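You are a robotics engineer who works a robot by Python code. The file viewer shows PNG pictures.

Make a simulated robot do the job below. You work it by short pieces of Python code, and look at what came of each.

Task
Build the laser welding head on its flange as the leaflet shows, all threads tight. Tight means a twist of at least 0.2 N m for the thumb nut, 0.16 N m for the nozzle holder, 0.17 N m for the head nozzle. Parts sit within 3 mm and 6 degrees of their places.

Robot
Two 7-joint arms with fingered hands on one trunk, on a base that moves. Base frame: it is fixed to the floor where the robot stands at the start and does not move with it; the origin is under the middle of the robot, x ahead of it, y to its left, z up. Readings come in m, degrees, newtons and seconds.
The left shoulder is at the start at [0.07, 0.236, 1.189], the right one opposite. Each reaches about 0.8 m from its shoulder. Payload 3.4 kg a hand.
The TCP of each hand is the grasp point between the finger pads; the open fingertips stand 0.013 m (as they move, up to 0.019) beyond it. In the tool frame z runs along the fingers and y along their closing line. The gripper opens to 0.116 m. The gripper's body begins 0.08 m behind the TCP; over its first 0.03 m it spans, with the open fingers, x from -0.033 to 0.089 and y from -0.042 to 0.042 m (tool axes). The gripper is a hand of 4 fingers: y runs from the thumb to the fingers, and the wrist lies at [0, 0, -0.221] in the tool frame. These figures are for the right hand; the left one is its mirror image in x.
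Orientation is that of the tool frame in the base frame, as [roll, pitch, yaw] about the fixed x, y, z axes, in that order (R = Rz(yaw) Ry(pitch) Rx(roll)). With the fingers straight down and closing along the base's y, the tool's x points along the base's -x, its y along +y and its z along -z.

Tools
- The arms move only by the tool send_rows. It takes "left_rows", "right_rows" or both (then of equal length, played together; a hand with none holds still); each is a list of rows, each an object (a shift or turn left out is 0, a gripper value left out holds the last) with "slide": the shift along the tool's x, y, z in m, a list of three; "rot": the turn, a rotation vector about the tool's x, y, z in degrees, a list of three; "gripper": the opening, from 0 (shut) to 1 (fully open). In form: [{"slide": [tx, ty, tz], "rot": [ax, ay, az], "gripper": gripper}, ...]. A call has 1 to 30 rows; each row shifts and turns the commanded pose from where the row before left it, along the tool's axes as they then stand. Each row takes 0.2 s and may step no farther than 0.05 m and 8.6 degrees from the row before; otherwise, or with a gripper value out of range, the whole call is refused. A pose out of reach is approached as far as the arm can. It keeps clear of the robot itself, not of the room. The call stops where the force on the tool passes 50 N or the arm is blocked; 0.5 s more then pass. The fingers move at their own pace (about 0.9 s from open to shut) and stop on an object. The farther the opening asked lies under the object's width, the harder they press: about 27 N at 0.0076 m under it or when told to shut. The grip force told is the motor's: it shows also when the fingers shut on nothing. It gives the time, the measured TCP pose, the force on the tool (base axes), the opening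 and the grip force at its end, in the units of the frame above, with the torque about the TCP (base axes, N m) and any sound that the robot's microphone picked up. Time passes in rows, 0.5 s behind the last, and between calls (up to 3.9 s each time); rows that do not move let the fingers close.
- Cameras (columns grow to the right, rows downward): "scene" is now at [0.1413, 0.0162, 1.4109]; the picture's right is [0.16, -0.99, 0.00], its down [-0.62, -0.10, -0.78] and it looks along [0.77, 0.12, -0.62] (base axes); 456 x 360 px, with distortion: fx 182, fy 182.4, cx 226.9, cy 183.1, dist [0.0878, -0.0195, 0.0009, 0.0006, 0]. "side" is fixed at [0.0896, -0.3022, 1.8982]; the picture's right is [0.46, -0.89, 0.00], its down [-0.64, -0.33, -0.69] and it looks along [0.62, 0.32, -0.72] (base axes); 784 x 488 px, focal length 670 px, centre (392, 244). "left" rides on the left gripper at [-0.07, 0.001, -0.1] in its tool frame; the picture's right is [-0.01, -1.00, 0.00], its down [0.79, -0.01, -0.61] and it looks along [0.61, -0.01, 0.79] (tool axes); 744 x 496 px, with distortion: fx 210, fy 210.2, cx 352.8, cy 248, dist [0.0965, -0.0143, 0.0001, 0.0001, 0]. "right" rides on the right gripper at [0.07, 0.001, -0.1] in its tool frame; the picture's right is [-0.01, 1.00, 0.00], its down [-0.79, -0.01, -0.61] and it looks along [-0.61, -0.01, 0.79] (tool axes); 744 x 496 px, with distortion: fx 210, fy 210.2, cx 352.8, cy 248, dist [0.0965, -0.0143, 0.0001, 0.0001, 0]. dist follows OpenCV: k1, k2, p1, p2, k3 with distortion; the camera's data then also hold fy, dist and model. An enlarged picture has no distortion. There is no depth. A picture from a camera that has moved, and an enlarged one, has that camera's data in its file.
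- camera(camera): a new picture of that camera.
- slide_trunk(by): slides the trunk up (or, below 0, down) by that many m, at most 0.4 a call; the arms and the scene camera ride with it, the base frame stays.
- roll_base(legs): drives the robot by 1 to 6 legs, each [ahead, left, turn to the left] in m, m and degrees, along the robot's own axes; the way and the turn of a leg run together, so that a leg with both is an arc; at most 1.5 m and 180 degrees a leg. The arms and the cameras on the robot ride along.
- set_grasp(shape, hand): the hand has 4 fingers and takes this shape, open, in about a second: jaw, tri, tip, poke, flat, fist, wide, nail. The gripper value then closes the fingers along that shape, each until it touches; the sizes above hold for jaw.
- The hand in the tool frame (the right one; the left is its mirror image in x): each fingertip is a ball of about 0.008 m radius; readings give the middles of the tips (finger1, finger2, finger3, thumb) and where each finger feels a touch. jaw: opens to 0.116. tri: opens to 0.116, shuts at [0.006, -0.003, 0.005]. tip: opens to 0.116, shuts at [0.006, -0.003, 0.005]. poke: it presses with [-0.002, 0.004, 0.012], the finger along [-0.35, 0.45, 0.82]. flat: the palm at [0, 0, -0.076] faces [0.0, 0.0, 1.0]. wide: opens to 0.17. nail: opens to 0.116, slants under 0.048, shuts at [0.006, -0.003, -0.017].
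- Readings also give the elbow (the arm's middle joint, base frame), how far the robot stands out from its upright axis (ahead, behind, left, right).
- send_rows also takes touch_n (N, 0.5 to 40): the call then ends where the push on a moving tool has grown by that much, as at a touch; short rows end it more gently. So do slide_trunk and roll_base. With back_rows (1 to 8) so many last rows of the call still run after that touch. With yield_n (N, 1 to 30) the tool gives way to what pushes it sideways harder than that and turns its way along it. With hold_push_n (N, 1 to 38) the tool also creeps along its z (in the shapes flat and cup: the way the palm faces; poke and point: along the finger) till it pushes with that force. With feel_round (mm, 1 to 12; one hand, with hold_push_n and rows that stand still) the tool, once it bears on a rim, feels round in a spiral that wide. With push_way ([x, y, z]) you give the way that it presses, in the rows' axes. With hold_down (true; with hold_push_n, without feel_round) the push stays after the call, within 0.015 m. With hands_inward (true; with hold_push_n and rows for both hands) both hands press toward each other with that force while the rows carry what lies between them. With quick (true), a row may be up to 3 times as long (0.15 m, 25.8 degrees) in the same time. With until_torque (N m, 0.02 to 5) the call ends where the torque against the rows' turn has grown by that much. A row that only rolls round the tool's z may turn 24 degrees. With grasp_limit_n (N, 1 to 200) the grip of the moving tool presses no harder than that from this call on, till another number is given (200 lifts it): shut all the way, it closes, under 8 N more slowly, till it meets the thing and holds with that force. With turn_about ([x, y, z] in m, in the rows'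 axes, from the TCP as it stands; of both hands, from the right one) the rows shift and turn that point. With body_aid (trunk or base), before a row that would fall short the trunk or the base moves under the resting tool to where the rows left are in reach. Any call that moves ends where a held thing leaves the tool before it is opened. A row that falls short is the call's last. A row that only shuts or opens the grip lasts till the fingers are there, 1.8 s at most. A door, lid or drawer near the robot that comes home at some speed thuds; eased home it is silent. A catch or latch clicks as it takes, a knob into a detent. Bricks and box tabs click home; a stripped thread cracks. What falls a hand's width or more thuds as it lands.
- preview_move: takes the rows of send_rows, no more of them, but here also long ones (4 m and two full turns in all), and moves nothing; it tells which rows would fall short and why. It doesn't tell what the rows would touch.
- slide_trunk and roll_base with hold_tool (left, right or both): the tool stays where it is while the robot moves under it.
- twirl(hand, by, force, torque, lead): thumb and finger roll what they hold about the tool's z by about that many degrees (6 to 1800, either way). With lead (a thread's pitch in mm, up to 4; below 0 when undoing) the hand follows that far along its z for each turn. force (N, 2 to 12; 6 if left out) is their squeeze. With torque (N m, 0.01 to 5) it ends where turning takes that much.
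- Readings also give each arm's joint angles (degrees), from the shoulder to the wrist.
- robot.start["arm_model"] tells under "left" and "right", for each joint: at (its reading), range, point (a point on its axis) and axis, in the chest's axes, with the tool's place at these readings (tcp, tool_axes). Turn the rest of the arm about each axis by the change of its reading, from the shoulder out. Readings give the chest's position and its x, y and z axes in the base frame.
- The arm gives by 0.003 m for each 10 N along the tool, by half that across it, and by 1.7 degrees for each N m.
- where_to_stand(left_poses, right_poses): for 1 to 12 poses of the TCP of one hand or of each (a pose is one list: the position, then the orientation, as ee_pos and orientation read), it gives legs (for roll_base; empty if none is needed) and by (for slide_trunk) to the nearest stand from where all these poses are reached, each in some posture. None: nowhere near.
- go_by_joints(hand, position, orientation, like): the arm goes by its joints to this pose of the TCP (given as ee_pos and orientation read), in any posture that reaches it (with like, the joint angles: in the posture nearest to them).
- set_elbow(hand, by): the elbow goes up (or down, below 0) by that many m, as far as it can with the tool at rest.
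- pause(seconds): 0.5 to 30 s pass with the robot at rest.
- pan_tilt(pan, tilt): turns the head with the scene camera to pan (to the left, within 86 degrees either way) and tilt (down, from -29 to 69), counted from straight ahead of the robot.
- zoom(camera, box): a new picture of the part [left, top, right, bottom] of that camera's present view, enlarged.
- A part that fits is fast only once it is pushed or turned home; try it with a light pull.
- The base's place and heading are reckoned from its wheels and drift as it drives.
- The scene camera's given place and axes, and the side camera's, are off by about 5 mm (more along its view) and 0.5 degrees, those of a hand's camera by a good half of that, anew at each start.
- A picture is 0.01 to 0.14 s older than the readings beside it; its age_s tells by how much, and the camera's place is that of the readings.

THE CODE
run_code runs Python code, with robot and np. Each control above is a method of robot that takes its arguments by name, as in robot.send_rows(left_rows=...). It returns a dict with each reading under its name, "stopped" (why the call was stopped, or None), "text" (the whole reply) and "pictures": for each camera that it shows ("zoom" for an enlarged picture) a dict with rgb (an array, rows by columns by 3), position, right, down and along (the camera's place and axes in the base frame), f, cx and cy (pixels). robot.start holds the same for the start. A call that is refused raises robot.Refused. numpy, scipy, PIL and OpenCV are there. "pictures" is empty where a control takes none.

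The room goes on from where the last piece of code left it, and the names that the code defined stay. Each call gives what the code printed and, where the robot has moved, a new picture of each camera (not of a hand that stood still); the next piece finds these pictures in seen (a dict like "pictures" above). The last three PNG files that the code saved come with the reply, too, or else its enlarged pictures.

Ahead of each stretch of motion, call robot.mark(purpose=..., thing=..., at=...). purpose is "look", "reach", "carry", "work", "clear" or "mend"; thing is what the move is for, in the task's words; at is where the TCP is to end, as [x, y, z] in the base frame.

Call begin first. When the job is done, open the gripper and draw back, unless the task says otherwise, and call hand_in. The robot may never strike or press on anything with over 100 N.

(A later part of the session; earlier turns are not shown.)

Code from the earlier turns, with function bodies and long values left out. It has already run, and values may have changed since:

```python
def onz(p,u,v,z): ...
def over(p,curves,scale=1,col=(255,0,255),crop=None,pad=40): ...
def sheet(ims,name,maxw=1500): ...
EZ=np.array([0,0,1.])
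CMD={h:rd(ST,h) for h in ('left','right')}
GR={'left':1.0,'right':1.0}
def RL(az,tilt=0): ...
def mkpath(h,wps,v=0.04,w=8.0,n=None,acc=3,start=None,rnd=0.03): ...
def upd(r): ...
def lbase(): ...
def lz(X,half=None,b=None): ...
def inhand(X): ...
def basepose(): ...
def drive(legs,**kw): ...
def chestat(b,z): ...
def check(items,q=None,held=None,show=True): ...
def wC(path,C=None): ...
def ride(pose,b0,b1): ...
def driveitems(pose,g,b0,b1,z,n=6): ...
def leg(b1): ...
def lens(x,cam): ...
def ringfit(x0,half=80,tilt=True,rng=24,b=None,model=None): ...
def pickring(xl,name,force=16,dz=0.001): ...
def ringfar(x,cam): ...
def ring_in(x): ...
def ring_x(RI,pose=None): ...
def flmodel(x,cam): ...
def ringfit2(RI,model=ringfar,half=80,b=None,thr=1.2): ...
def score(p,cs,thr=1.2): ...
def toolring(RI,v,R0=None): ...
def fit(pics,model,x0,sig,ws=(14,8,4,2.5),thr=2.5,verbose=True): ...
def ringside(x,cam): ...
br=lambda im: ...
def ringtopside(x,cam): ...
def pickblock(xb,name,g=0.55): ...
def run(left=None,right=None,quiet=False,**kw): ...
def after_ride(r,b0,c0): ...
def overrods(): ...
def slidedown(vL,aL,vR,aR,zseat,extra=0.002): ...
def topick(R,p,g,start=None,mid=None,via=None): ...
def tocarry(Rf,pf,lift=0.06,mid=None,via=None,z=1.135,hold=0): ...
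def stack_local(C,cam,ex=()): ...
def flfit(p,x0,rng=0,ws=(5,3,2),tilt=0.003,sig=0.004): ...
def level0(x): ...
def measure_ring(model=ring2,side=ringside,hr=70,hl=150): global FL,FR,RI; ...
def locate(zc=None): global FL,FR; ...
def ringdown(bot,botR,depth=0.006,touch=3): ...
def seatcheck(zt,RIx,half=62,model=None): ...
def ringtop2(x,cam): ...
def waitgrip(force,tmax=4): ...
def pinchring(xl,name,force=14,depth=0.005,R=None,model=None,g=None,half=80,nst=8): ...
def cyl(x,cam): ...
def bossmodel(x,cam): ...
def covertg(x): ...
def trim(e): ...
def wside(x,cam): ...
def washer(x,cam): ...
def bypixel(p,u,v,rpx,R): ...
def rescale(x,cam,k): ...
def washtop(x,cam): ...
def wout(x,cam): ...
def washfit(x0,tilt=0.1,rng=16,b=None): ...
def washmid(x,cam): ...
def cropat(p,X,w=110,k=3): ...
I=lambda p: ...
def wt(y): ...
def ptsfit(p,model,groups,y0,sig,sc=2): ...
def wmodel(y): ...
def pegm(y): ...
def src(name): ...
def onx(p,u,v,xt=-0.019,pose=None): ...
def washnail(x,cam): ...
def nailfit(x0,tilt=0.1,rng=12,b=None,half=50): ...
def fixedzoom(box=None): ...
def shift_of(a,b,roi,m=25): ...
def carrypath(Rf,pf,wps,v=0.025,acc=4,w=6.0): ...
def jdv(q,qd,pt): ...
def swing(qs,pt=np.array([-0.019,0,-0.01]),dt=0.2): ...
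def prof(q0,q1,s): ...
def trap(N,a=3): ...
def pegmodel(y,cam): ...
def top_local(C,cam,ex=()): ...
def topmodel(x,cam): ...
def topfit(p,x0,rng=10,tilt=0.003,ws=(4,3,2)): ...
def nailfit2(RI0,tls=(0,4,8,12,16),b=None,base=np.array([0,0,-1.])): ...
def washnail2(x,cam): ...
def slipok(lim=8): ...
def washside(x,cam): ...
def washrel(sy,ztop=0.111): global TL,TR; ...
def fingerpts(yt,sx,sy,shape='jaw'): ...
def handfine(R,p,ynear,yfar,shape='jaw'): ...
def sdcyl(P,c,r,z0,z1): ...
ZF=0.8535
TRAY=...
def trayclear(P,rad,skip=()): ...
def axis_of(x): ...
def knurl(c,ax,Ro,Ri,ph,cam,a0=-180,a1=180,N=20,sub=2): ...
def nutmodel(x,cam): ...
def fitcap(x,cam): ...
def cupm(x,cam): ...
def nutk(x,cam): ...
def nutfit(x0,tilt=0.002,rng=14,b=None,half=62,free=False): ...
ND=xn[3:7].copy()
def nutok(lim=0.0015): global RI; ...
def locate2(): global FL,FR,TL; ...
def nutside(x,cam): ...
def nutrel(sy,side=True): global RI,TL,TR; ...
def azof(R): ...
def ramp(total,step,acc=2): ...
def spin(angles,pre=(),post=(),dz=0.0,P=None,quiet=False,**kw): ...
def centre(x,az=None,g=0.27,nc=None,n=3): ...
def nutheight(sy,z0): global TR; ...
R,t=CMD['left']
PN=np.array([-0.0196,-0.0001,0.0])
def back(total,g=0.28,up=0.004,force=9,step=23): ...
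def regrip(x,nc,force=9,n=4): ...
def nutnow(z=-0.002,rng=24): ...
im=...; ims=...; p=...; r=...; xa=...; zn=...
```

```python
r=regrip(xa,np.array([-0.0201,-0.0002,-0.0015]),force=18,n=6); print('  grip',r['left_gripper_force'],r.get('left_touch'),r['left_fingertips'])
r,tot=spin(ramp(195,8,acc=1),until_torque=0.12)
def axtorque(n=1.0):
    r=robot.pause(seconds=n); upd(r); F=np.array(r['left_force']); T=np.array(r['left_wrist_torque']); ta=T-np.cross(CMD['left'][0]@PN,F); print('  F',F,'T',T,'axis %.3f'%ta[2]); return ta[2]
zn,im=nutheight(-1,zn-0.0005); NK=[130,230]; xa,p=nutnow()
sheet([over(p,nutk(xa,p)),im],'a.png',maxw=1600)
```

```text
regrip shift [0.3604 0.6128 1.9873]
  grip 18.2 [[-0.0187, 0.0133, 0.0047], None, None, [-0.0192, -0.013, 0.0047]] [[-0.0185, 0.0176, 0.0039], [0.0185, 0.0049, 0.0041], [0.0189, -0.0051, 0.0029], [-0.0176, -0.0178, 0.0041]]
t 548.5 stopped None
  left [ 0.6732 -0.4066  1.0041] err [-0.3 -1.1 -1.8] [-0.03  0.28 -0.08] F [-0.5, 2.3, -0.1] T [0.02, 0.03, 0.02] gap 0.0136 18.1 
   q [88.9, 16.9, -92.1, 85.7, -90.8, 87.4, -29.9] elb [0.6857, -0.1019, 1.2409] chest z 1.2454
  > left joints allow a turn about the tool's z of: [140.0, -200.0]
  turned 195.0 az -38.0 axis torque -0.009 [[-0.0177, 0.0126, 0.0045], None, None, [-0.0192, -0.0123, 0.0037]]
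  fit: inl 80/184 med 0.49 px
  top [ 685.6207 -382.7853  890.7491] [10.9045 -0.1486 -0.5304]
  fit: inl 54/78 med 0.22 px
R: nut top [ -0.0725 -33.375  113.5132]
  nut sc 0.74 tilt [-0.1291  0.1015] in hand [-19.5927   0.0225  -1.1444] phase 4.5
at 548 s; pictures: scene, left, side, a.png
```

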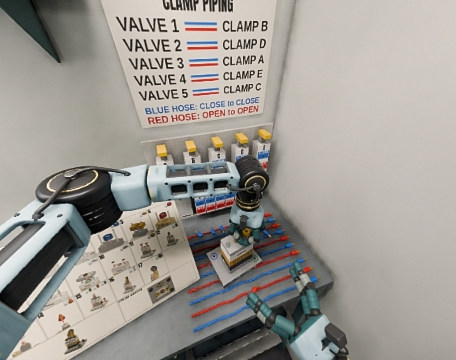

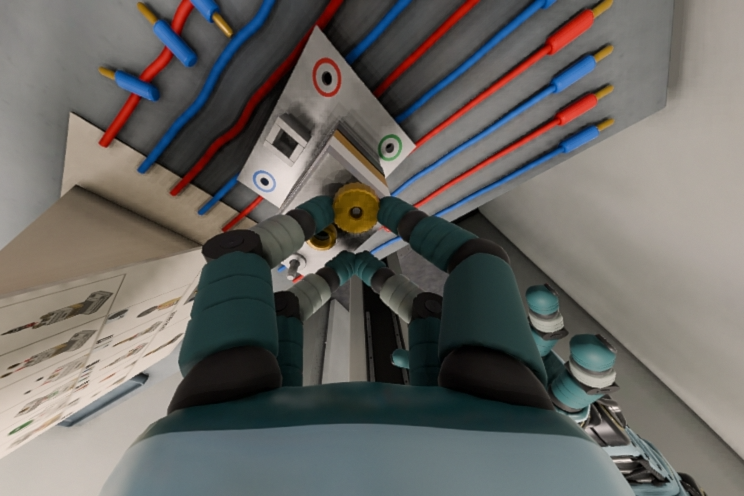

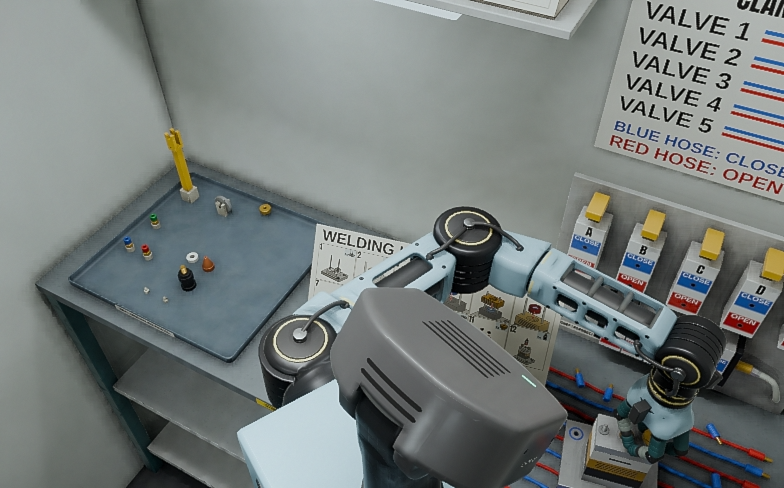

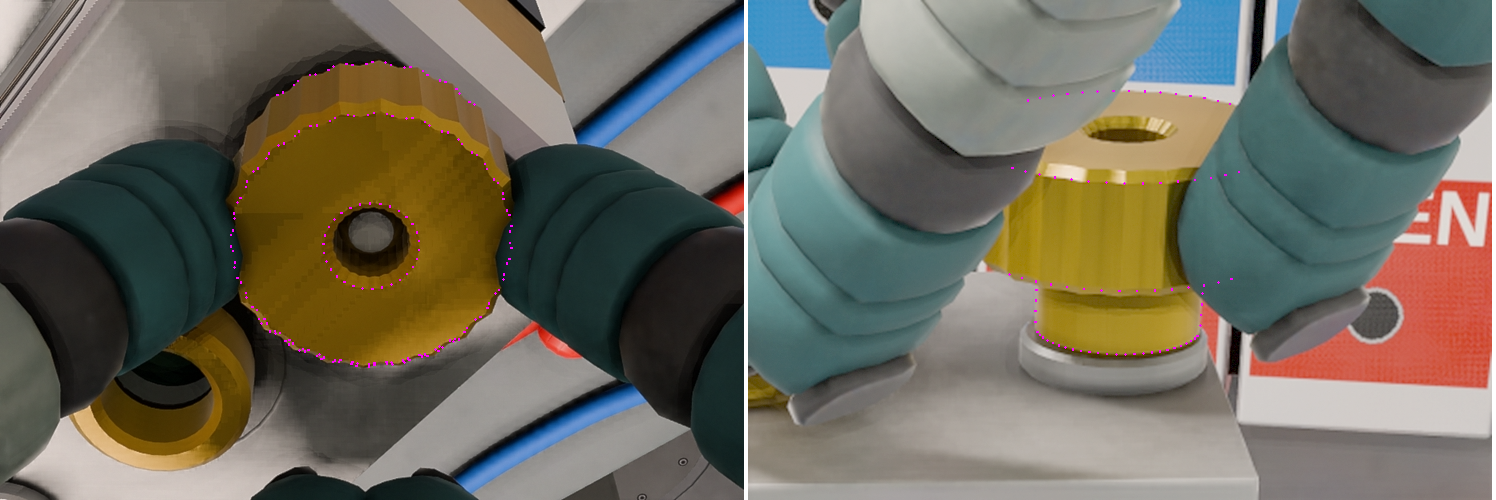

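```python
r,tot=back(170,up=0.005)
NK=[100,260]; xa,p=nutnow()
r=regrip(xa,np.array([-0.0201,-0.0002,-0.0017]),force=18,n=6); print('  grip',r['left_gripper_force'],r.get('left_touch'))
r,tot=spin(ramp(165,6.5,acc=1),until_torque=0.12)
zn,im=nutheight(-1,zn-0.0002); NK=[130,230]; xa,p=nutnow()
sheet([over(p,nutk(xa,p)),im],'a.png',maxw=1600)
```

```text
t 552.4 stopped None
  left [ 0.7013 -0.4351  1.0044] err [-0.6 -2.8 -1.5] [ 0.14 -0.01 -0.48] F [-0.5, 0.3, -0.8] T [0.01, 0.02, -0.02] gap 0.0332 0.0 
   q [89.7, 10.6, -92.6, 72.0, -89.5, 87.4, 132.3] elb [0.6791, -0.1275, 1.2433] chest z 1.2442
  > left joints allow a turn about the tool's z of: [300.0, -40.0]
  turned -170.0 az 132.0 axis torque -0.023 None
  nut sc 0.80 tilt [-0.1495  0.0647] in hand [-20.2832  -0.3353   0.5884] phase 4.8
  regrip shift [-0.1832 -0.1353  2.2884]
  grip 17.4 [[-0.0192, 0.012, 0.0036], None, None, [-0.0199, -0.0128, 0.0033]]
t 558.6 stopped stopped in row 13 (left hand): the torque grew by the amount asked; the commanded pose is now the measured one
  left [ 0.6768 -0.4393  1.0023] err [-2.5 -4.7 -1.8] [-0.08  0.27 -0.  ] F [-1.6, -2.2, 0.9] T [0.01, 0.0, 0.02] gap 0.0156 18.0 
   q [89.2, 10.1, -92.5, 75.8, -90.0, 87.0, 66.4] elb [0.6746, -0.133, 1.2408] chest z 1.2437
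  > left joints allow a turn about the tool's z of: [230.0, -100.0]
  > stopped in row 13 (left hand): the torque grew by the amount asked; the commanded pose is now the measured one
  turned 70.7 az 61.3 axis torque 0.013 [[-0.0203, 0.0116, 0.0046], None, None, [-0.0196, -0.0131, 0.0034]]
  fit: inl 122/184 med 0.39 px
  top [ 685.3786 -382.5499  890.6356] [10.9183 -0.0188 -0.519 ]
  fit: inl 37/78 med 0.32 px
R: nut top [ -0.063  -33.3401 113.599 ]
  nut sc 0.22 tilt [-0.122  -0.0658] in hand [-20.1603  -0.4777   1.9408] phase 4.4
at 559 s; pictures: scene, left, side, a.png
```

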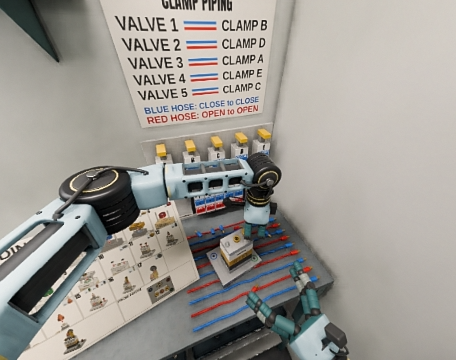

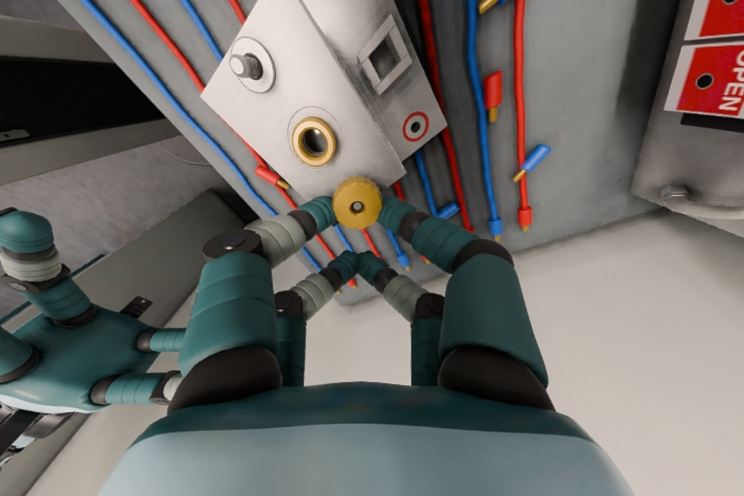

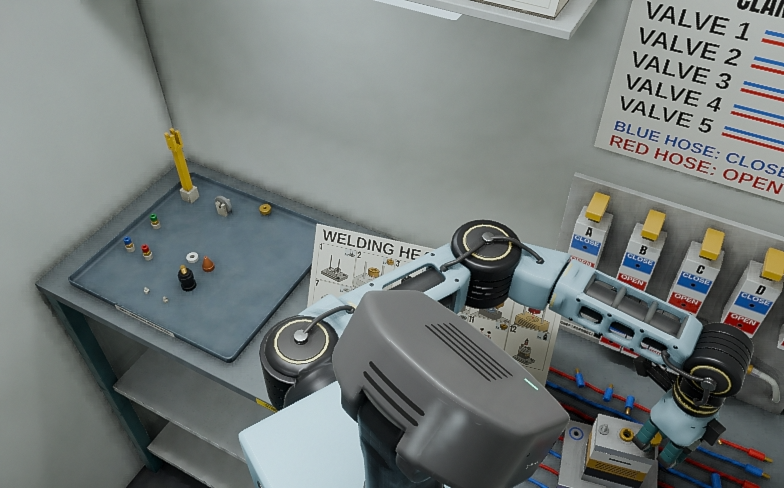

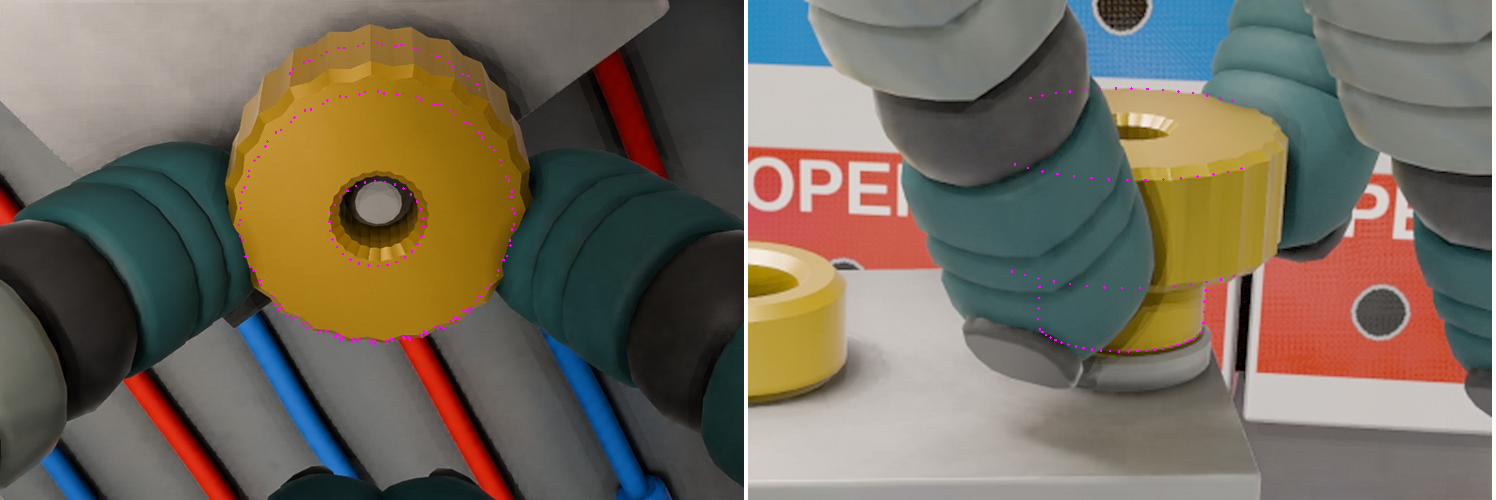

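```python
xa,p=nutfit(np.r_[CMD['left'][1]+CMD['left'][0]@np.array([-0.0222,0,-0.002]),ND,0,0],tilt=0.003,rng=20)
R,t=CMD['left']; nc=np.array([-0.0201,-0.0002,-0.0019]); t2=t+R@(inhand(xa[:3])-nc)*0.85
r=run(left=[(R,t,0.24),(R,t2,0.24),(R,t2,0.24)]+[(R,t2,0.0)]*5,grasp_limit_n=24); print(r.get('left_touch'))
xa,p=nutnow(); ph=[xa[9]]
def tstep(a):
    r,tot=spin([a/2,a/2],post=[(0,None)]*3,quiet=True); F=np.array(r['left_force']); T=np.array(r['left_wrist_torque']); ta=(T-np.cross(CMD['left'][0]@PN,F))[2]
    print('   F',F,'T',T,[l for l in r['text'].split('\n') if 'heard' in l or 'mean' in l]); return ta
for k in range(4):
    ta=tstep(4); x_,p=nutnow(); ph.append(x_[9])
    if ta>0.2: break
sheet([over(p,nutk(x_,p))],'a.png',maxw=1600)
```

```text
nut sc 0.78 tilt [-0.2832 -0.0682] in hand [-23.1946  -0.5152  -2.5624] phase 5.2
t 561.8 stopped None
  left [ 0.6785 -0.4371  1.002 ] err [-2.3 -4.6 -2.7] [-0.08  0.27  0.2 ] F [-1.1, -2.8, 0.0] T [0.0, 0.07, 0.04] gap 0.0149 24.2 
   q [89.2, 10.5, -92.4, 76.0, -90.0, 87.1, 66.5] elb [0.674, -0.1305, 1.2382] chest z 1.2437
  > left joints allow a turn about the tool's z of: [230.0, -100.0]
[[-0.02, 0.0133, 0.0038], None, None, [-0.0205, -0.0125, 0.003]]
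  nut sc 0.77 tilt [-0.1369 -0.0277] in hand [-21.1992   0.0892  -2.3883] phase 5.5
  turned 4.0 az 57.3 axis torque -0.062 [[-0.0184, 0.0125, 0.0044], None, None, [-0.0194, -0.0116, 0.0028]]
   F [-0.5 -1.5 -0.1] T [-0.02  0.05 -0.07] ['left_mean force: [-0.52, -1.02, 0.24]', 'right_mean force: [-0.25, 0.19, -0.18]']
  nut sc 0.76 tilt [-0.1349 -0.0269] in hand [-19.9647   0.0593  -2.236 ] phase 4.9
  turned 4.0 az 53.3 axis torque 0.056 [[-0.0182, 0.0126, 0.0051], None, None, [-0.0192, -0.0132, 0.0043]]
   F [-1.3  0.3  0.7] T [0.   0.02 0.08] ['left_mean force: [-0.53, 0.51, 0.04]', 'right_mean force: [-0.09, 0.36, -0.21]']
  nut sc 0.72 tilt [-0.1987  0.0371] in hand [-20.0472  -0.0879  -2.0365] phase 4.2
  turned 4.0 az 49.3 axis torque 0.120 [[-0.0186, 0.0135, 0.0039], None, None, [-0.0188, -0.0135, 0.0037]]
   F [ 0.6 -0.9  1. ] T [0.03 0.04 0.1 ] ['left_mean force: [-0.37, -0.22, -0.06]', 'right_mean force: [0.16, 0.05, -0.03]']
  nut sc 0.74 tilt [-0.2701 -0.1817] in hand [-20.0945  -0.07    -2.093 ] phase 2.8
  turned 4.0 az 45.3 axis torque 0.140 [[-0.0174, 0.0117, 0.0037], None, None, [-0.0192, -0.013, 0.0039]]
   F [-0.2 -2.4  0.8] T [0.02 0.02 0.11] ['left_mean force: [0.12, -1.55, 0.03]', 'right_mean force: [-0.14, -0.09, 0.2]']
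  nut sc 0.73 tilt [-0.3547 -0.1089] in hand [-19.9005  -0.1444  -2.0947] phase 14.1
at 566 s; pictures: scene, left, side, a.png
```

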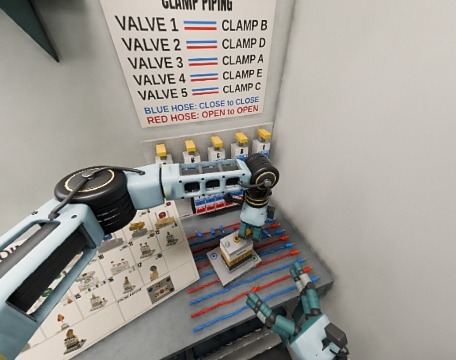

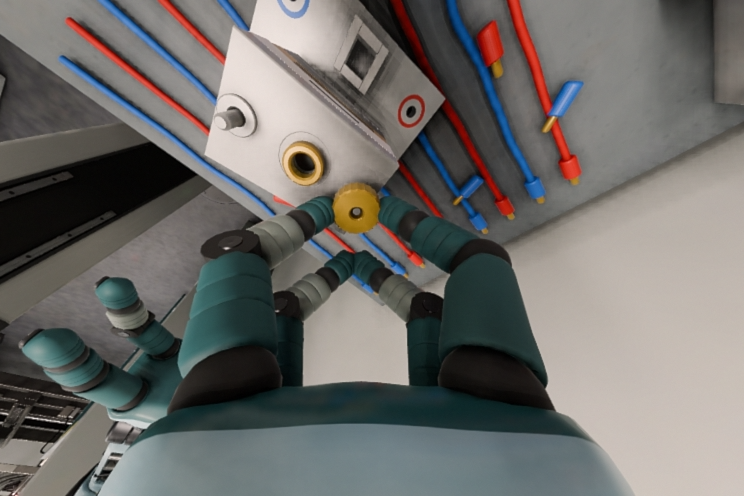

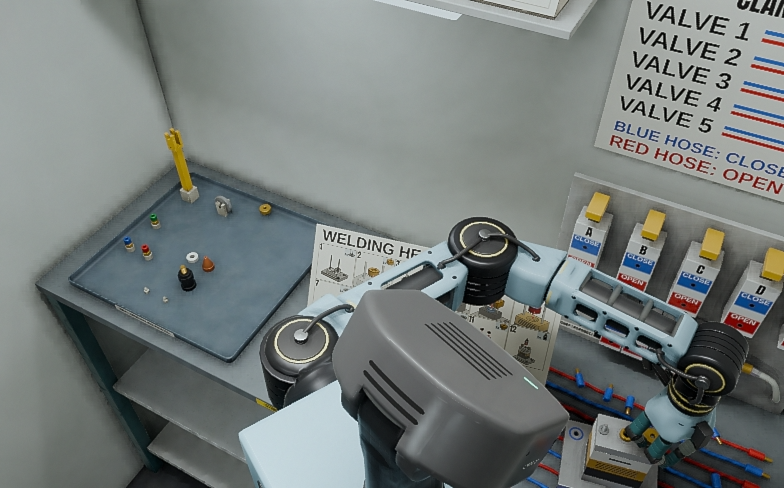

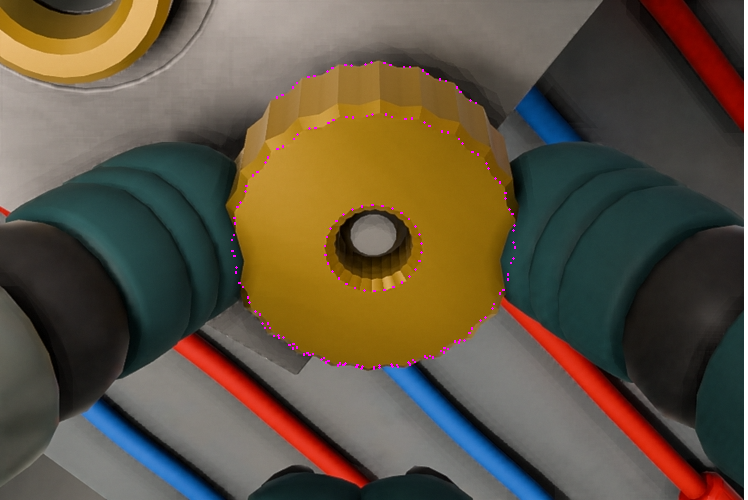

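```python
def tstep(a):
    r,tot=spin([a/2,a/2],post=[(0,None)]*2,quiet=True); F=np.array(r.get('left_mean force',r['left_force'])); T=np.array(r['left_wrist_torque']); ta=(T-np.cross(CMD['left'][0]@PN,F))[2]
    print('   F',F,'T',T,'ta %.3f'%ta,[l for l in r['text'].split('\n') if 'heard' in l]); return ta
for k in range(5):
    ta=tstep(5); x_,p=nutnow(); ph.append(x_[9])
    if ta>0.27: break
sheet([over(p,nutk(x_,p))],'a.png',maxw=1600)
```

```text
turned 5.0 az 40.3 axis torque 0.081 [[-0.0182, 0.0126, 0.004], None, None, [-0.0189, -0.0114, 0.0039]]
   F [-1.99 -1.07  0.1 ] T [0.   0.07 0.1 ] ta 0.091 []
  nut sc 0.73 tilt [-0.2583 -0.1043] in hand [-19.8101  -0.0056  -2.1055] phase 9.5
  turned 5.0 az 35.3 axis torque 0.174 [[-0.0191, 0.0129, 0.0037], None, None, [-0.0196, -0.0136, 0.0034]]
   F [-0.85 -0.85 -0.43] T [-0.01  0.03  0.16] ta 0.164 []
  nut sc 0.72 tilt [-0.3126 -0.049 ] in hand [-19.8385  -0.1118  -2.1173] phase 4.4
  turned 5.0 az 30.3 axis torque 0.125 [[-0.019, 0.0125, 0.0039], None, None, [-0.0188, -0.0134, 0.0043]]
   F [-2.01 -0.79  0.  ] T [0.01 0.01 0.14] ta 0.134 []
  nut sc 0.73 tilt [-0.2624 -0.0545] in hand [-19.5445  -0.0713  -2.1012] phase 14.3
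  turned 5.0 az 25.3 axis torque 0.139 [[-0.0185, 0.0125, 0.0042], None, None, [-0.0192, -0.0125, 0.0043]]
   F [-1.92 -0.57 -0.1 ] T [0.02 0.03 0.16] ta 0.154 []
  nut sc 0.73 tilt [-0.1631 -0.0953] in hand [-19.4489  -0.0331  -2.1065] phase 9.4
  turned 5.0 az 20.3 axis torque 0.127 [[-0.0193, 0.0131, 0.0035], None, None, [-0.0194, -0.0123, 0.0042]]
   F [-2.65  0.3   0.  ] T [0.   0.02 0.17] ta 0.147 []
  nut sc 0.71 tilt [-0.1971 -0.0166] in hand [-19.3552  -0.0111  -2.1758] phase 5.6
at 572 s; pictures: scene, left, side, a.png
```

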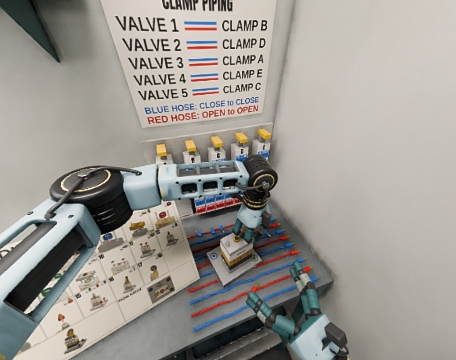

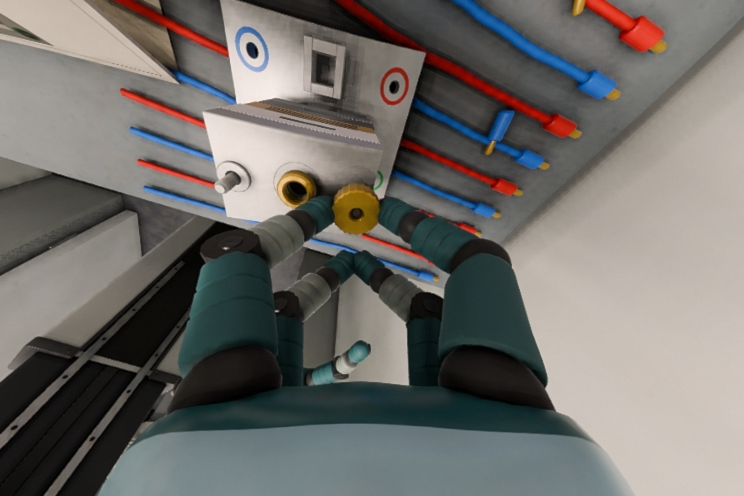

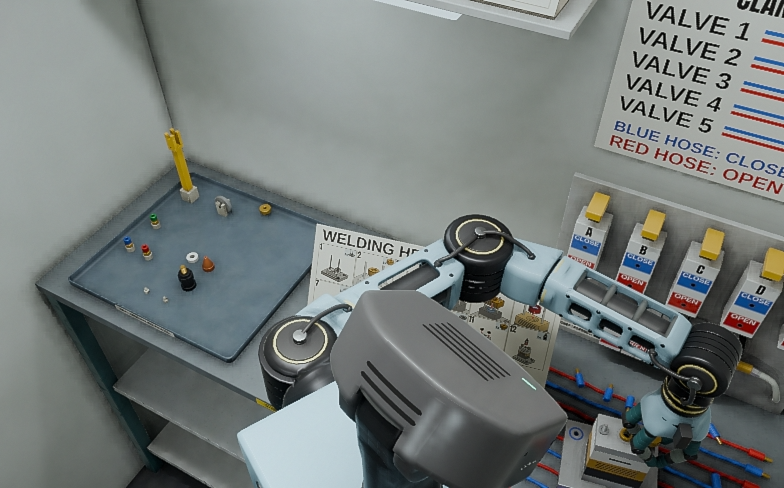

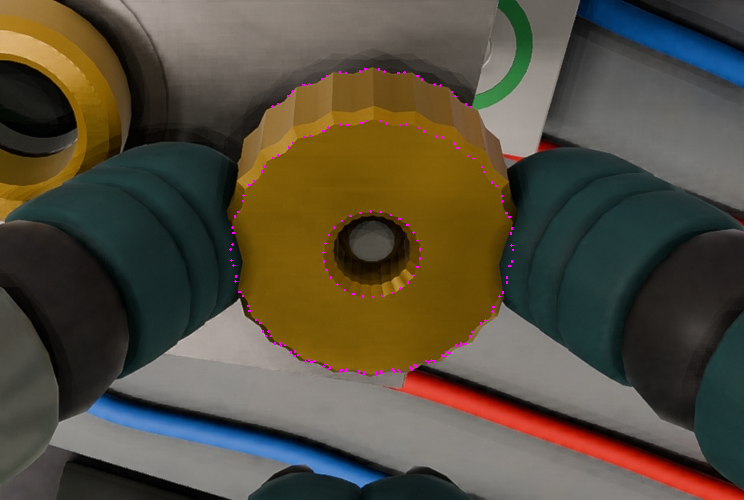

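```python
def tstep(a):
    n=int(np.ceil(a/5)); r,tot=spin([a/n]*n,post=[(0,None)]*2,quiet=True); F=np.array(r.get('left_mean force',r['left_force'])); T=np.array(r['left_wrist_torque']); ta=(T-np.cross(CMD['left'][0]@PN,F))[2]
    print('   F',F,'T',T,'ta %.3f'%ta,[l for l in r['text'].split('\n') if 'heard' in l]); return ta
for k in range(4):
    ta=tstep(14); x_,p=nutnow(); ph.append(x_[9])
    if ta>0.28: break
sheet([over(p,nutk(x_,p))],'a.png',maxw=1600)
```

```text
turned 14.0 az 6.3 axis torque 0.138 [[-0.0187, 0.0119, 0.0046], None, None, [-0.0182, -0.013, 0.0037]]
   F [-2.07 -0.61 -0.17] T [-0.01  0.04  0.13] ta 0.138 []
  nut sc 0.76 tilt [-0.2164  0.0399] in hand [-19.2424  -0.2675  -2.0873] phase 8.1
  turned 14.0 az -7.7 axis torque 0.204 [[-0.0192, 0.0124, 0.0048], None, None, [-0.0182, -0.0135, 0.0036]]
   F [-1.3  -1.43 -0.13] T [ 0.03 -0.02  0.18] ta 0.211 []
  nut sc 0.69 tilt [-0.0231 -0.0387] in hand [-19.4161  -0.3599  -2.2957] phase 10.5
  turned 14.0 az -21.7 axis torque 0.265 [[-0.0189, 0.0123, 0.0033], None, None, [-0.0193, -0.0125, 0.0036]]
   F [-1.17 -1.29  0.07] T [0.03 0.02 0.23] ta 0.262 []
  nut sc 0.66 tilt [-0.1638  0.1413] in hand [-19.4463  -0.3483  -2.1235] phase 12.8
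  turned 14.0 az -35.7 axis torque 0.302 [[-0.0193, 0.0121, 0.0037], None, None, [-0.0201, -0.0132, 0.0042]]
   F [-0.31 -0.09 -0.11] T [0.02 0.02 0.29] ta 0.295 []
  nut sc 0.75 tilt [-0.1198  0.1505] in hand [-19.5744  -0.2678  -2.0261] phase 0.2
at 576 s; pictures: scene, left, side, a.png
```

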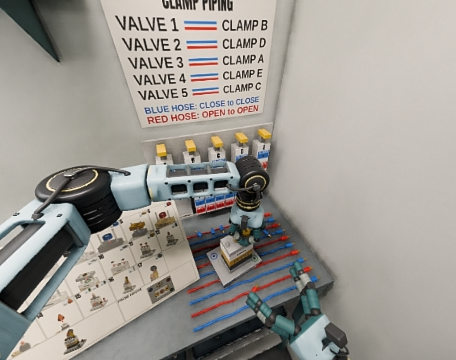

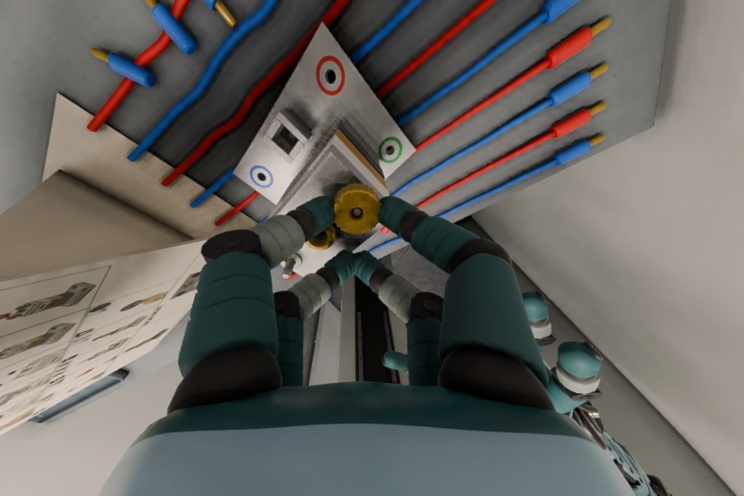

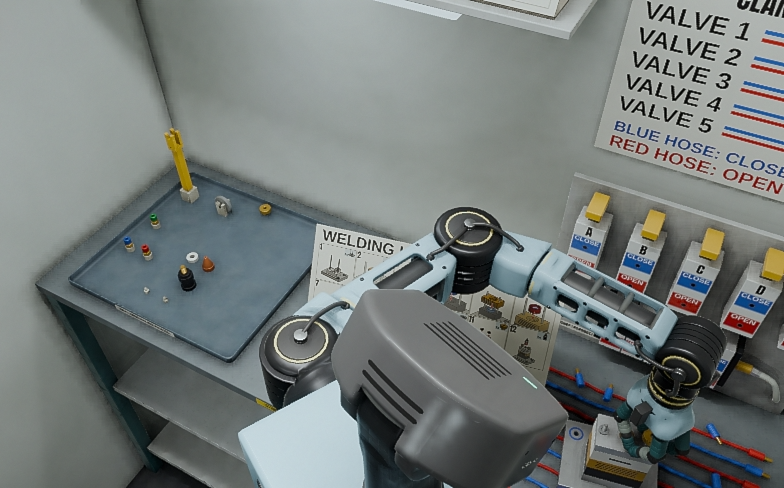

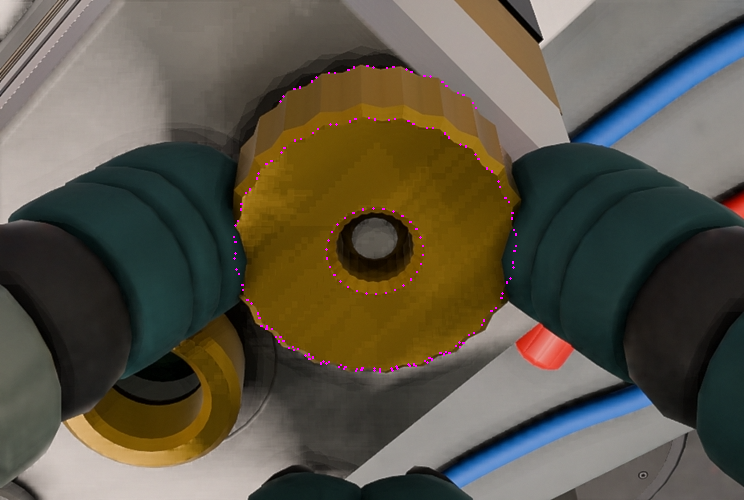

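```python
axtorque(0.5)
zn,im=nutheight(-1,0.1132)
c=np.r_[TRAY['nut2'],ZF+0.012]; del TRAY['nut1']
for pair,tl,az in ((-1,-15,180),(-1,-20,180),(1,0,190),(1,0,185),(-1,4,12)):
    R=RL(az,tl); p_=c-R@np.array([pair*0.019,0,0.0045]); yn=[0.024,0.019]; yi=[0.024,0.015,0.006]
    d=trayclear(*handfine(R,p_,yn if pair<0 else yi,yi if pair<0 else yn),skip=('nut2',)); print(pair,tl,az,{k:round(float(v)*1000,1) for k,v in d.items() if v<0.02})
    for bT in ([0.245,0.18,-30.],):
        q0=[93,60,-110,50,-85,71,100 if az>90 else -30]; q=check([(R,p_,0.27,chestat(np.array(bT),1.25))],q0); q=check([(R,p_+EZ*0.06,0.27,chestat(np.array(bT),1.25))],q)
sheet([im],'a.png')
```

```text
F [ 0.8 -0.7  0.7] T [0.01 0.02 0.27] axis 0.272
  fit: inl 89/184 med 0.77 px
  top [ 684.6693 -382.5456  890.3776] [11.0933  0.1124 -0.1514]
  fit: inl 44/78 med 0.25 px
R: nut top [ -0.0441 -33.2317 113.7748]
-1 -15 180 {'wheel': 10.1, 'floor': 2.2, 'wallB': 15.3, 'rimB': 4.9}
n 1 ik err 0.0 dq 23 qmin [  82.   73. -113.   63.  -83.   48.  110.] qmax [  82.   73. -113.   63.  -83.   48.  110.] end [  82.   73. -113.   63.  -83.   48.  110.] 
   {'hand-wallB': (-0.003, 0), 'hand-bench': (0.004, 0), 'arm-wallB': (0.043, 0)}
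n 1 ik err 0.0 dq 10 qmin [  90.   79. -110.   69.  -88.   57.  112.] qmax [  90.   79. -110.   69.  -88.   57.  112.] end [  90.   79. -110.   69.  -88.   57.  112.] 
   {'hand-wallB': (-0.003, 0), 'arm-wallB': (0.043, 0)}
-1 -20 180 {'wheel': 7.9, 'floor': 2.4, 'rimB': 7.3}
n 1 ik err 0.0 dq 29 qmin [  84.   77. -115.   70.  -90.   42.  117.] qmax [  84.   77. -115.   70.  -90.   42.  117.] end [  84.   77. -115.   70.  -90.   42.  117.] 
   {'hand-wallB': (0.003, 0), 'hand-bench': (0.004, 0)}
n 1 ik err 0.0 dq 11 qmin [  91.   83. -111.   76.  -94.   53.  117.] qmax [  91.   83. -111.   76.  -94.   53.  117.] end [  91.   83. -111.   76.  -94.   53.  117.] 
   {'hand-wallB': (0.003, 0)}
1 0 190 {'wheel': 9.7, 'floor': 2.0, 'rimB': 7.9}
n 1 ik err 0.0 dq 13 qmin [  80.   68. -112.   54.  -74.   64.  113.] qmax [  80.   68. -112.   54.  -74.   64.  113.] end [  80.   68. -112.   54.  -74.   64.  113.] 
   {'hand-wallB': (0.004, 0), 'hand-bench': (0.004, 0), 'arm-wallB': (0.021, 0)}
n 1 ik err 0.0 dq 9 qmin [  89.   74. -110.   61.  -80.   72.  116.] qmax [  89.   74. -110.   61.  -80.   72.  116.] end [  89.   74. -110.   61.  -80.   72.  116.] 
   {'hand-wallB': (0.004, 0), 'arm-wallB': (0.021, 0)}
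1 0 185 {'wheel': 5.5, 'floor': 2.0, 'rimB': 10.0}
n 1 ik err 0.0 dq 13 qmin [  80.   68. -112.   54.  -74.   64.  107.] qmax [  80.   68. -112.   54.  -74.   64.  107.] end [  80.   68. -112.   54.  -74.   64.  107.] 
   {'hand-wallB': (0.004, 0), 'hand-bench': (0.004, 0), 'arm-wallB': (0.021, 0)}
n 1 ik err 0.0 dq 9 qmin [  89.   74. -110.   61.  -80.   72.  111.] qmax [  89.   74. -110.   61.  -80.   72.  111.] end [  89.   74. -110.   61.  -80.   72.  111.] 
   {'hand-wallB': (0.004, 0), 'arm-wallB': (0.021, 0)}
-1 4 12 {'wheel': 10.2, 'floor': -0.6, 'wallB': 4.1, 'rimB': 7.1}
n 1 ik err 0.0 dq 30 qmin [  82.   72. -112.   61.  -79.   59.  -60.] qmax [  82.   72. -112.   61.  -79.   59.  -60.] end [  82.   72. -112.   61.  -79.   59.  -60.] 
   {'hand-wallB': (-0.019, 0), 'hand-bench': (0.001, 0), 'arm-wallB': (0.036, 0)}
n 1 ik err 0.0 dq 9 qmin [  90.   77. -110.   68.  -84.   68.  -58.] qmax [  90.   77. -110.   68.  -84.   68.  -58.] end [  90.   77. -110.   68.  -84.   68.  -58.] 
   {'hand-wallB': (-0.019, 0), 'arm-wallB': (0.036, 0)}
at 577 s; pictures: scene, side, a.png
```

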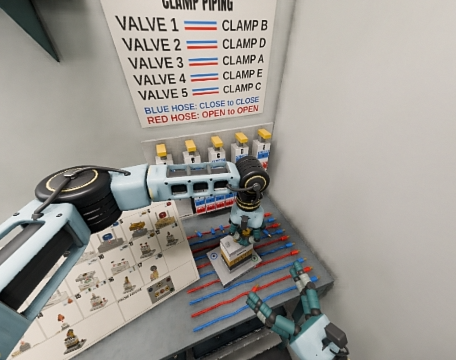

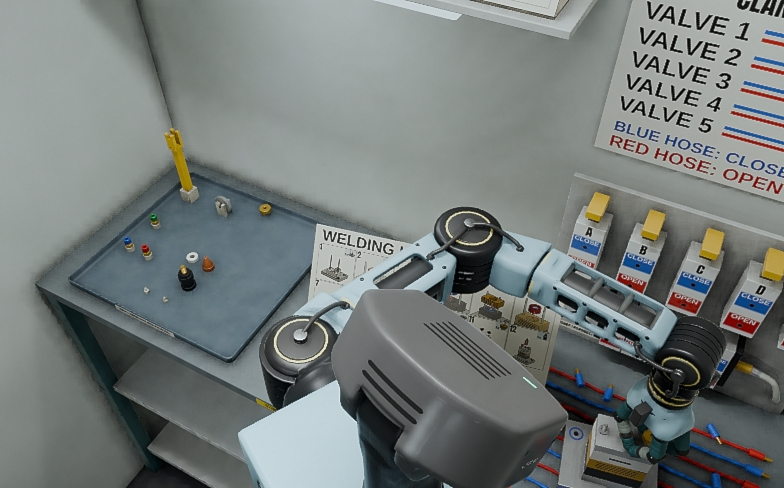

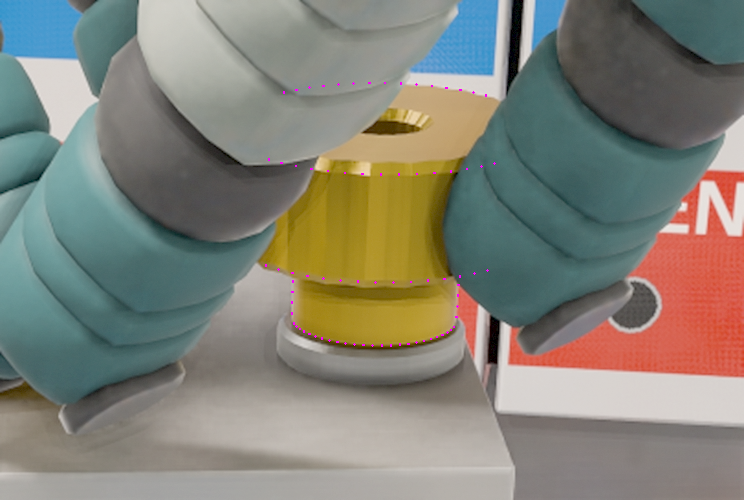

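```python
R,t=CMD['left']; FP=np.array([0.019,0,0.004]); Rn=RL(190); N2=np.r_[TRAY['nut2'],0.869]
robot.mark(purpose='clear',thing='first thumb nut (step 11)',at=[0.635,-0.28,1.105])
GR0=GR['left']; GR['left']=0.27
pa=[(R,t,0.27),(R,t+EZ*0.004,0.27)]+mkpath('left',[(R,t+EZ*0.045),(RL(45),np.array([0.635,-0.28,1.105]))],v=0.035,start=(R,t+EZ*0.004)); GR['left']=GR0
q=check([(a,b_,0.3,c) for a,b_,_,c in wC(pa[4:])])
bT=np.array([0.245,0.17,-30.]); q=check(driveitems(pa[-1][:2],1.0,basepose(),bT,1.25),q)
st=ride(pa[-1][:2],basepose(),bT)
def topick2(R,p,g,wps,start=None,up=0.05,v=0.04):
    st=start or CMD['left']; a0=azof(st[0]); a1=R[0]; Rend=R[1]
    P=[st[1]]+[np.array(a) for a in wps]+[p+EZ*up]; d=np.r_[0,np.cumsum([np.linalg.norm(a-b) for a,b in zip(P[1:],P[:-1])])]; d/=d[-1]
    w=[(RL(a0+(a1-a0)*s),a,g) for s,a in zip(d[1:-1],P[1:-1])]+[(Rend,P[-1],g),(Rend,p,g)]
    return mkpath('left',w,start=start,v=v)
tg=N2+EZ*0.045-Rn@FP+np.array([-0.006,0,0])
pb=topick2((190,Rn),tg,0.27,[[0.66,0.24,1.15],[0.79,0.40,1.09]],start=st); q=check([(a,b_,0.5,chestat(bT,1.25)) for a,b_,_ in pb],q)
```

```text
n 13 ik err 0.0 dq 8 qmin [ 93.  19. -89.  87. -87.  92. -24.] qmax [101.  42. -86. 118. -77.  96.  62.] end [101.  42. -86. 118. -77.  96.  62.] 
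   {'hand-stack': (0.035, 0)}
n 6 ik err 0.0 dq 1 qmin [101.  41. -87. 117. -78.  95.  61.] qmax [101.  41. -87. 117. -78.  95.  61.] end [101.  41. -87. 117. -78.  95.  61.] 
   {}
n 23 ik err 0.0 dq 9 qmin [  82.   43. -103.   62.  -90.   72.   63.] qmax [108.  97. -83. 132. -70. 106. 116.] end [  82.   75. -103.   62.  -82.   72.  115.] 
   {'hand-leaflet': (0.048, 4), 'hand-wallB': (0.01, 22), 'arm-wallB': (0.027, 22)}
at 577 s; pictures: none, as the robot has not moved
```

```python
r=run(left=pa,quiet=True)
zn1,im=nutheight(-1,0.1133)
robot.mark(purpose='reach',thing='second thumb nut (step 11)',at=[float(a) for a in N2-EZ*0.004-Rn@FP])
r=robot.set_grasp(shape='jaw',hand='left'); upd(r); GR['left']=1.0
r=drive([leg(bT)])
pb=topick2((190,Rn),tg,0.27,[[0.66,0.24,1.15],[0.79,0.40,1.09]]); r=run(left=pb); print(r['left_fingertips'])
b=lbase(); pN=lz(N2,half=62,b=b)
sheet([im,br(I(pN))],'a.png',maxw=1600)
```

```text
fit: inl 115/184 med 0.46 px
  top [ 685.9397 -383.2418  890.9757] [10.7231 -0.0454 -0.5346]
  fit: inl 64/78 med 0.29 px
R: nut top [ -0.0592 -33.3229 113.5018]
t 584.7 stopped None
  left [0.6258 0.0691 1.1019] err [0. 0. 0.] [-0.21  0.21  0.02] F [-0.3, 0.1, 0.5] T [0.03, -0.01, -0.03] gap 0.1159 0.1 
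   q [101.0, 41.1, -86.2, 118.0, -77.5, 95.3, 62.4] elb [0.6878, 0.3685, 1.287] chest z 1.2439
  base [0.2435, 0.1722, -29.3] out [0.465, 0.263, 0.453, 0.465] [0.2429, 0.1658, 1.2439] -29.42
t 590.6 stopped None
  left [0.9174 0.4646 0.9161] err [-0.4 -0.8 -1.9] [-0.56  0.31 -0.3 ] F [0.7, -0.7, 0.3] T [0.02, 0.01, 0.01] gap 0.0316 0.0 
   q [79.7, 74.9, -98.2, 61.7, -83.0, 72.6, 115.1] elb [0.6255, 0.5184, 1.2242] chest z 1.2488
  > left joints allow a turn about the tool's z of: [280.0, -50.0]
[[-0.0195, 0.0224, 0.0035], [0.0193, 0.0229, 0.0047], [0.0184, -0.0236, 0.0037], [-0.0189, -0.0233, 0.0042]]
at 591 s; pictures: scene, right, left, side, a.png
```

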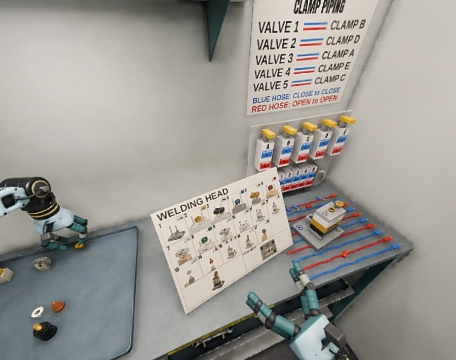

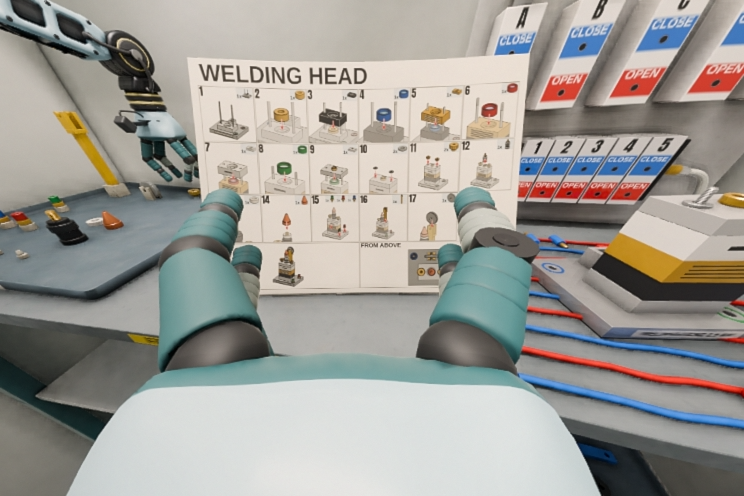

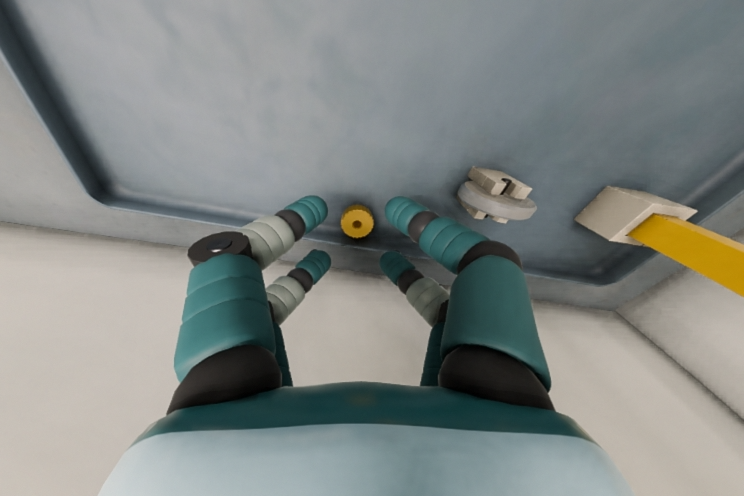

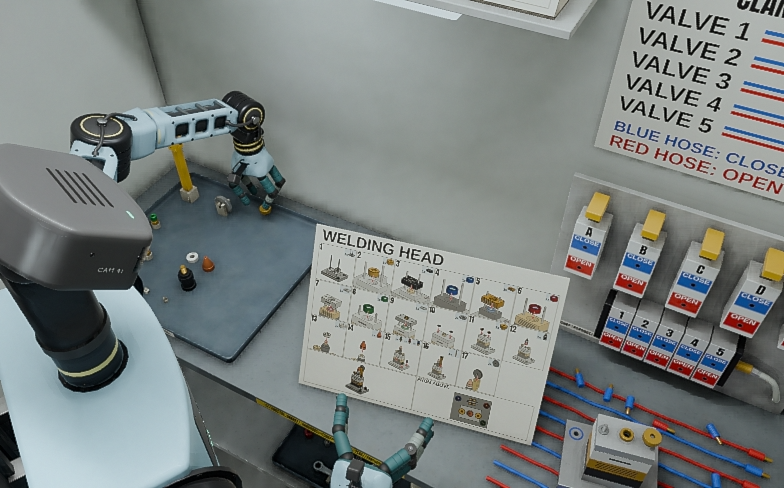

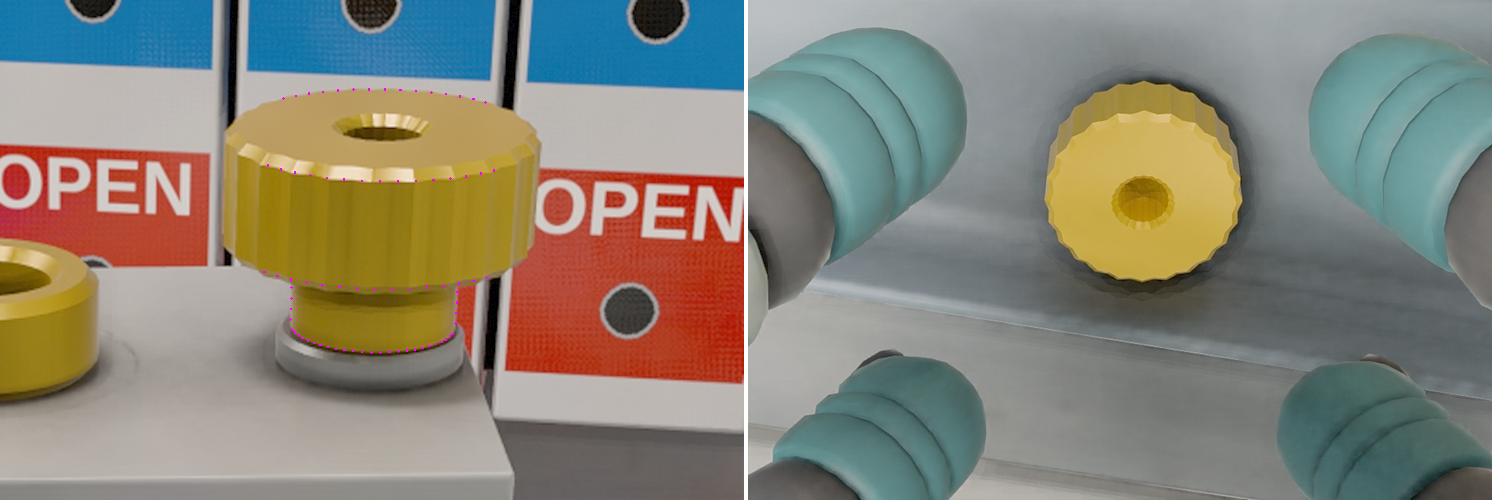

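```python
NK=[70,290]
xn,p=nutfit(np.r_[bypixel(pN,1143-748,198,97,0.013),ND,0,0],b=b); print(xn[:3])
pWh=lz(onz(b,497,198,0.88),half=62,b=b); pAr=lz(onz(b,640,220,0.88),half=100,b=b)
SAVE={'wheel1':pWh,'arm1':pAr,'b1':b,'nut2':xn.copy()}
for uv in ((430,273),(520,297),(615,311)): print('wall foot',onz(b,*uv,xn[2]-0.019))
sheet([over(p,nutk(xn,p)),br(I(pWh)),br(I(pAr))],'a.png',maxw=1600)
```

```text
nut sc 0.78 tilt [-0.0352 -0.1592] in hand [14.6542 -1.9417 44.1957] phase 10.2
[0.9319 0.4699 0.8738]
wall foot [0.9875 0.5596 0.8548]
wall foot [1.0034 0.6689 0.8548]
wall foot [1.0037 0.7769 0.8548]
at 591 s; pictures: a.png
```

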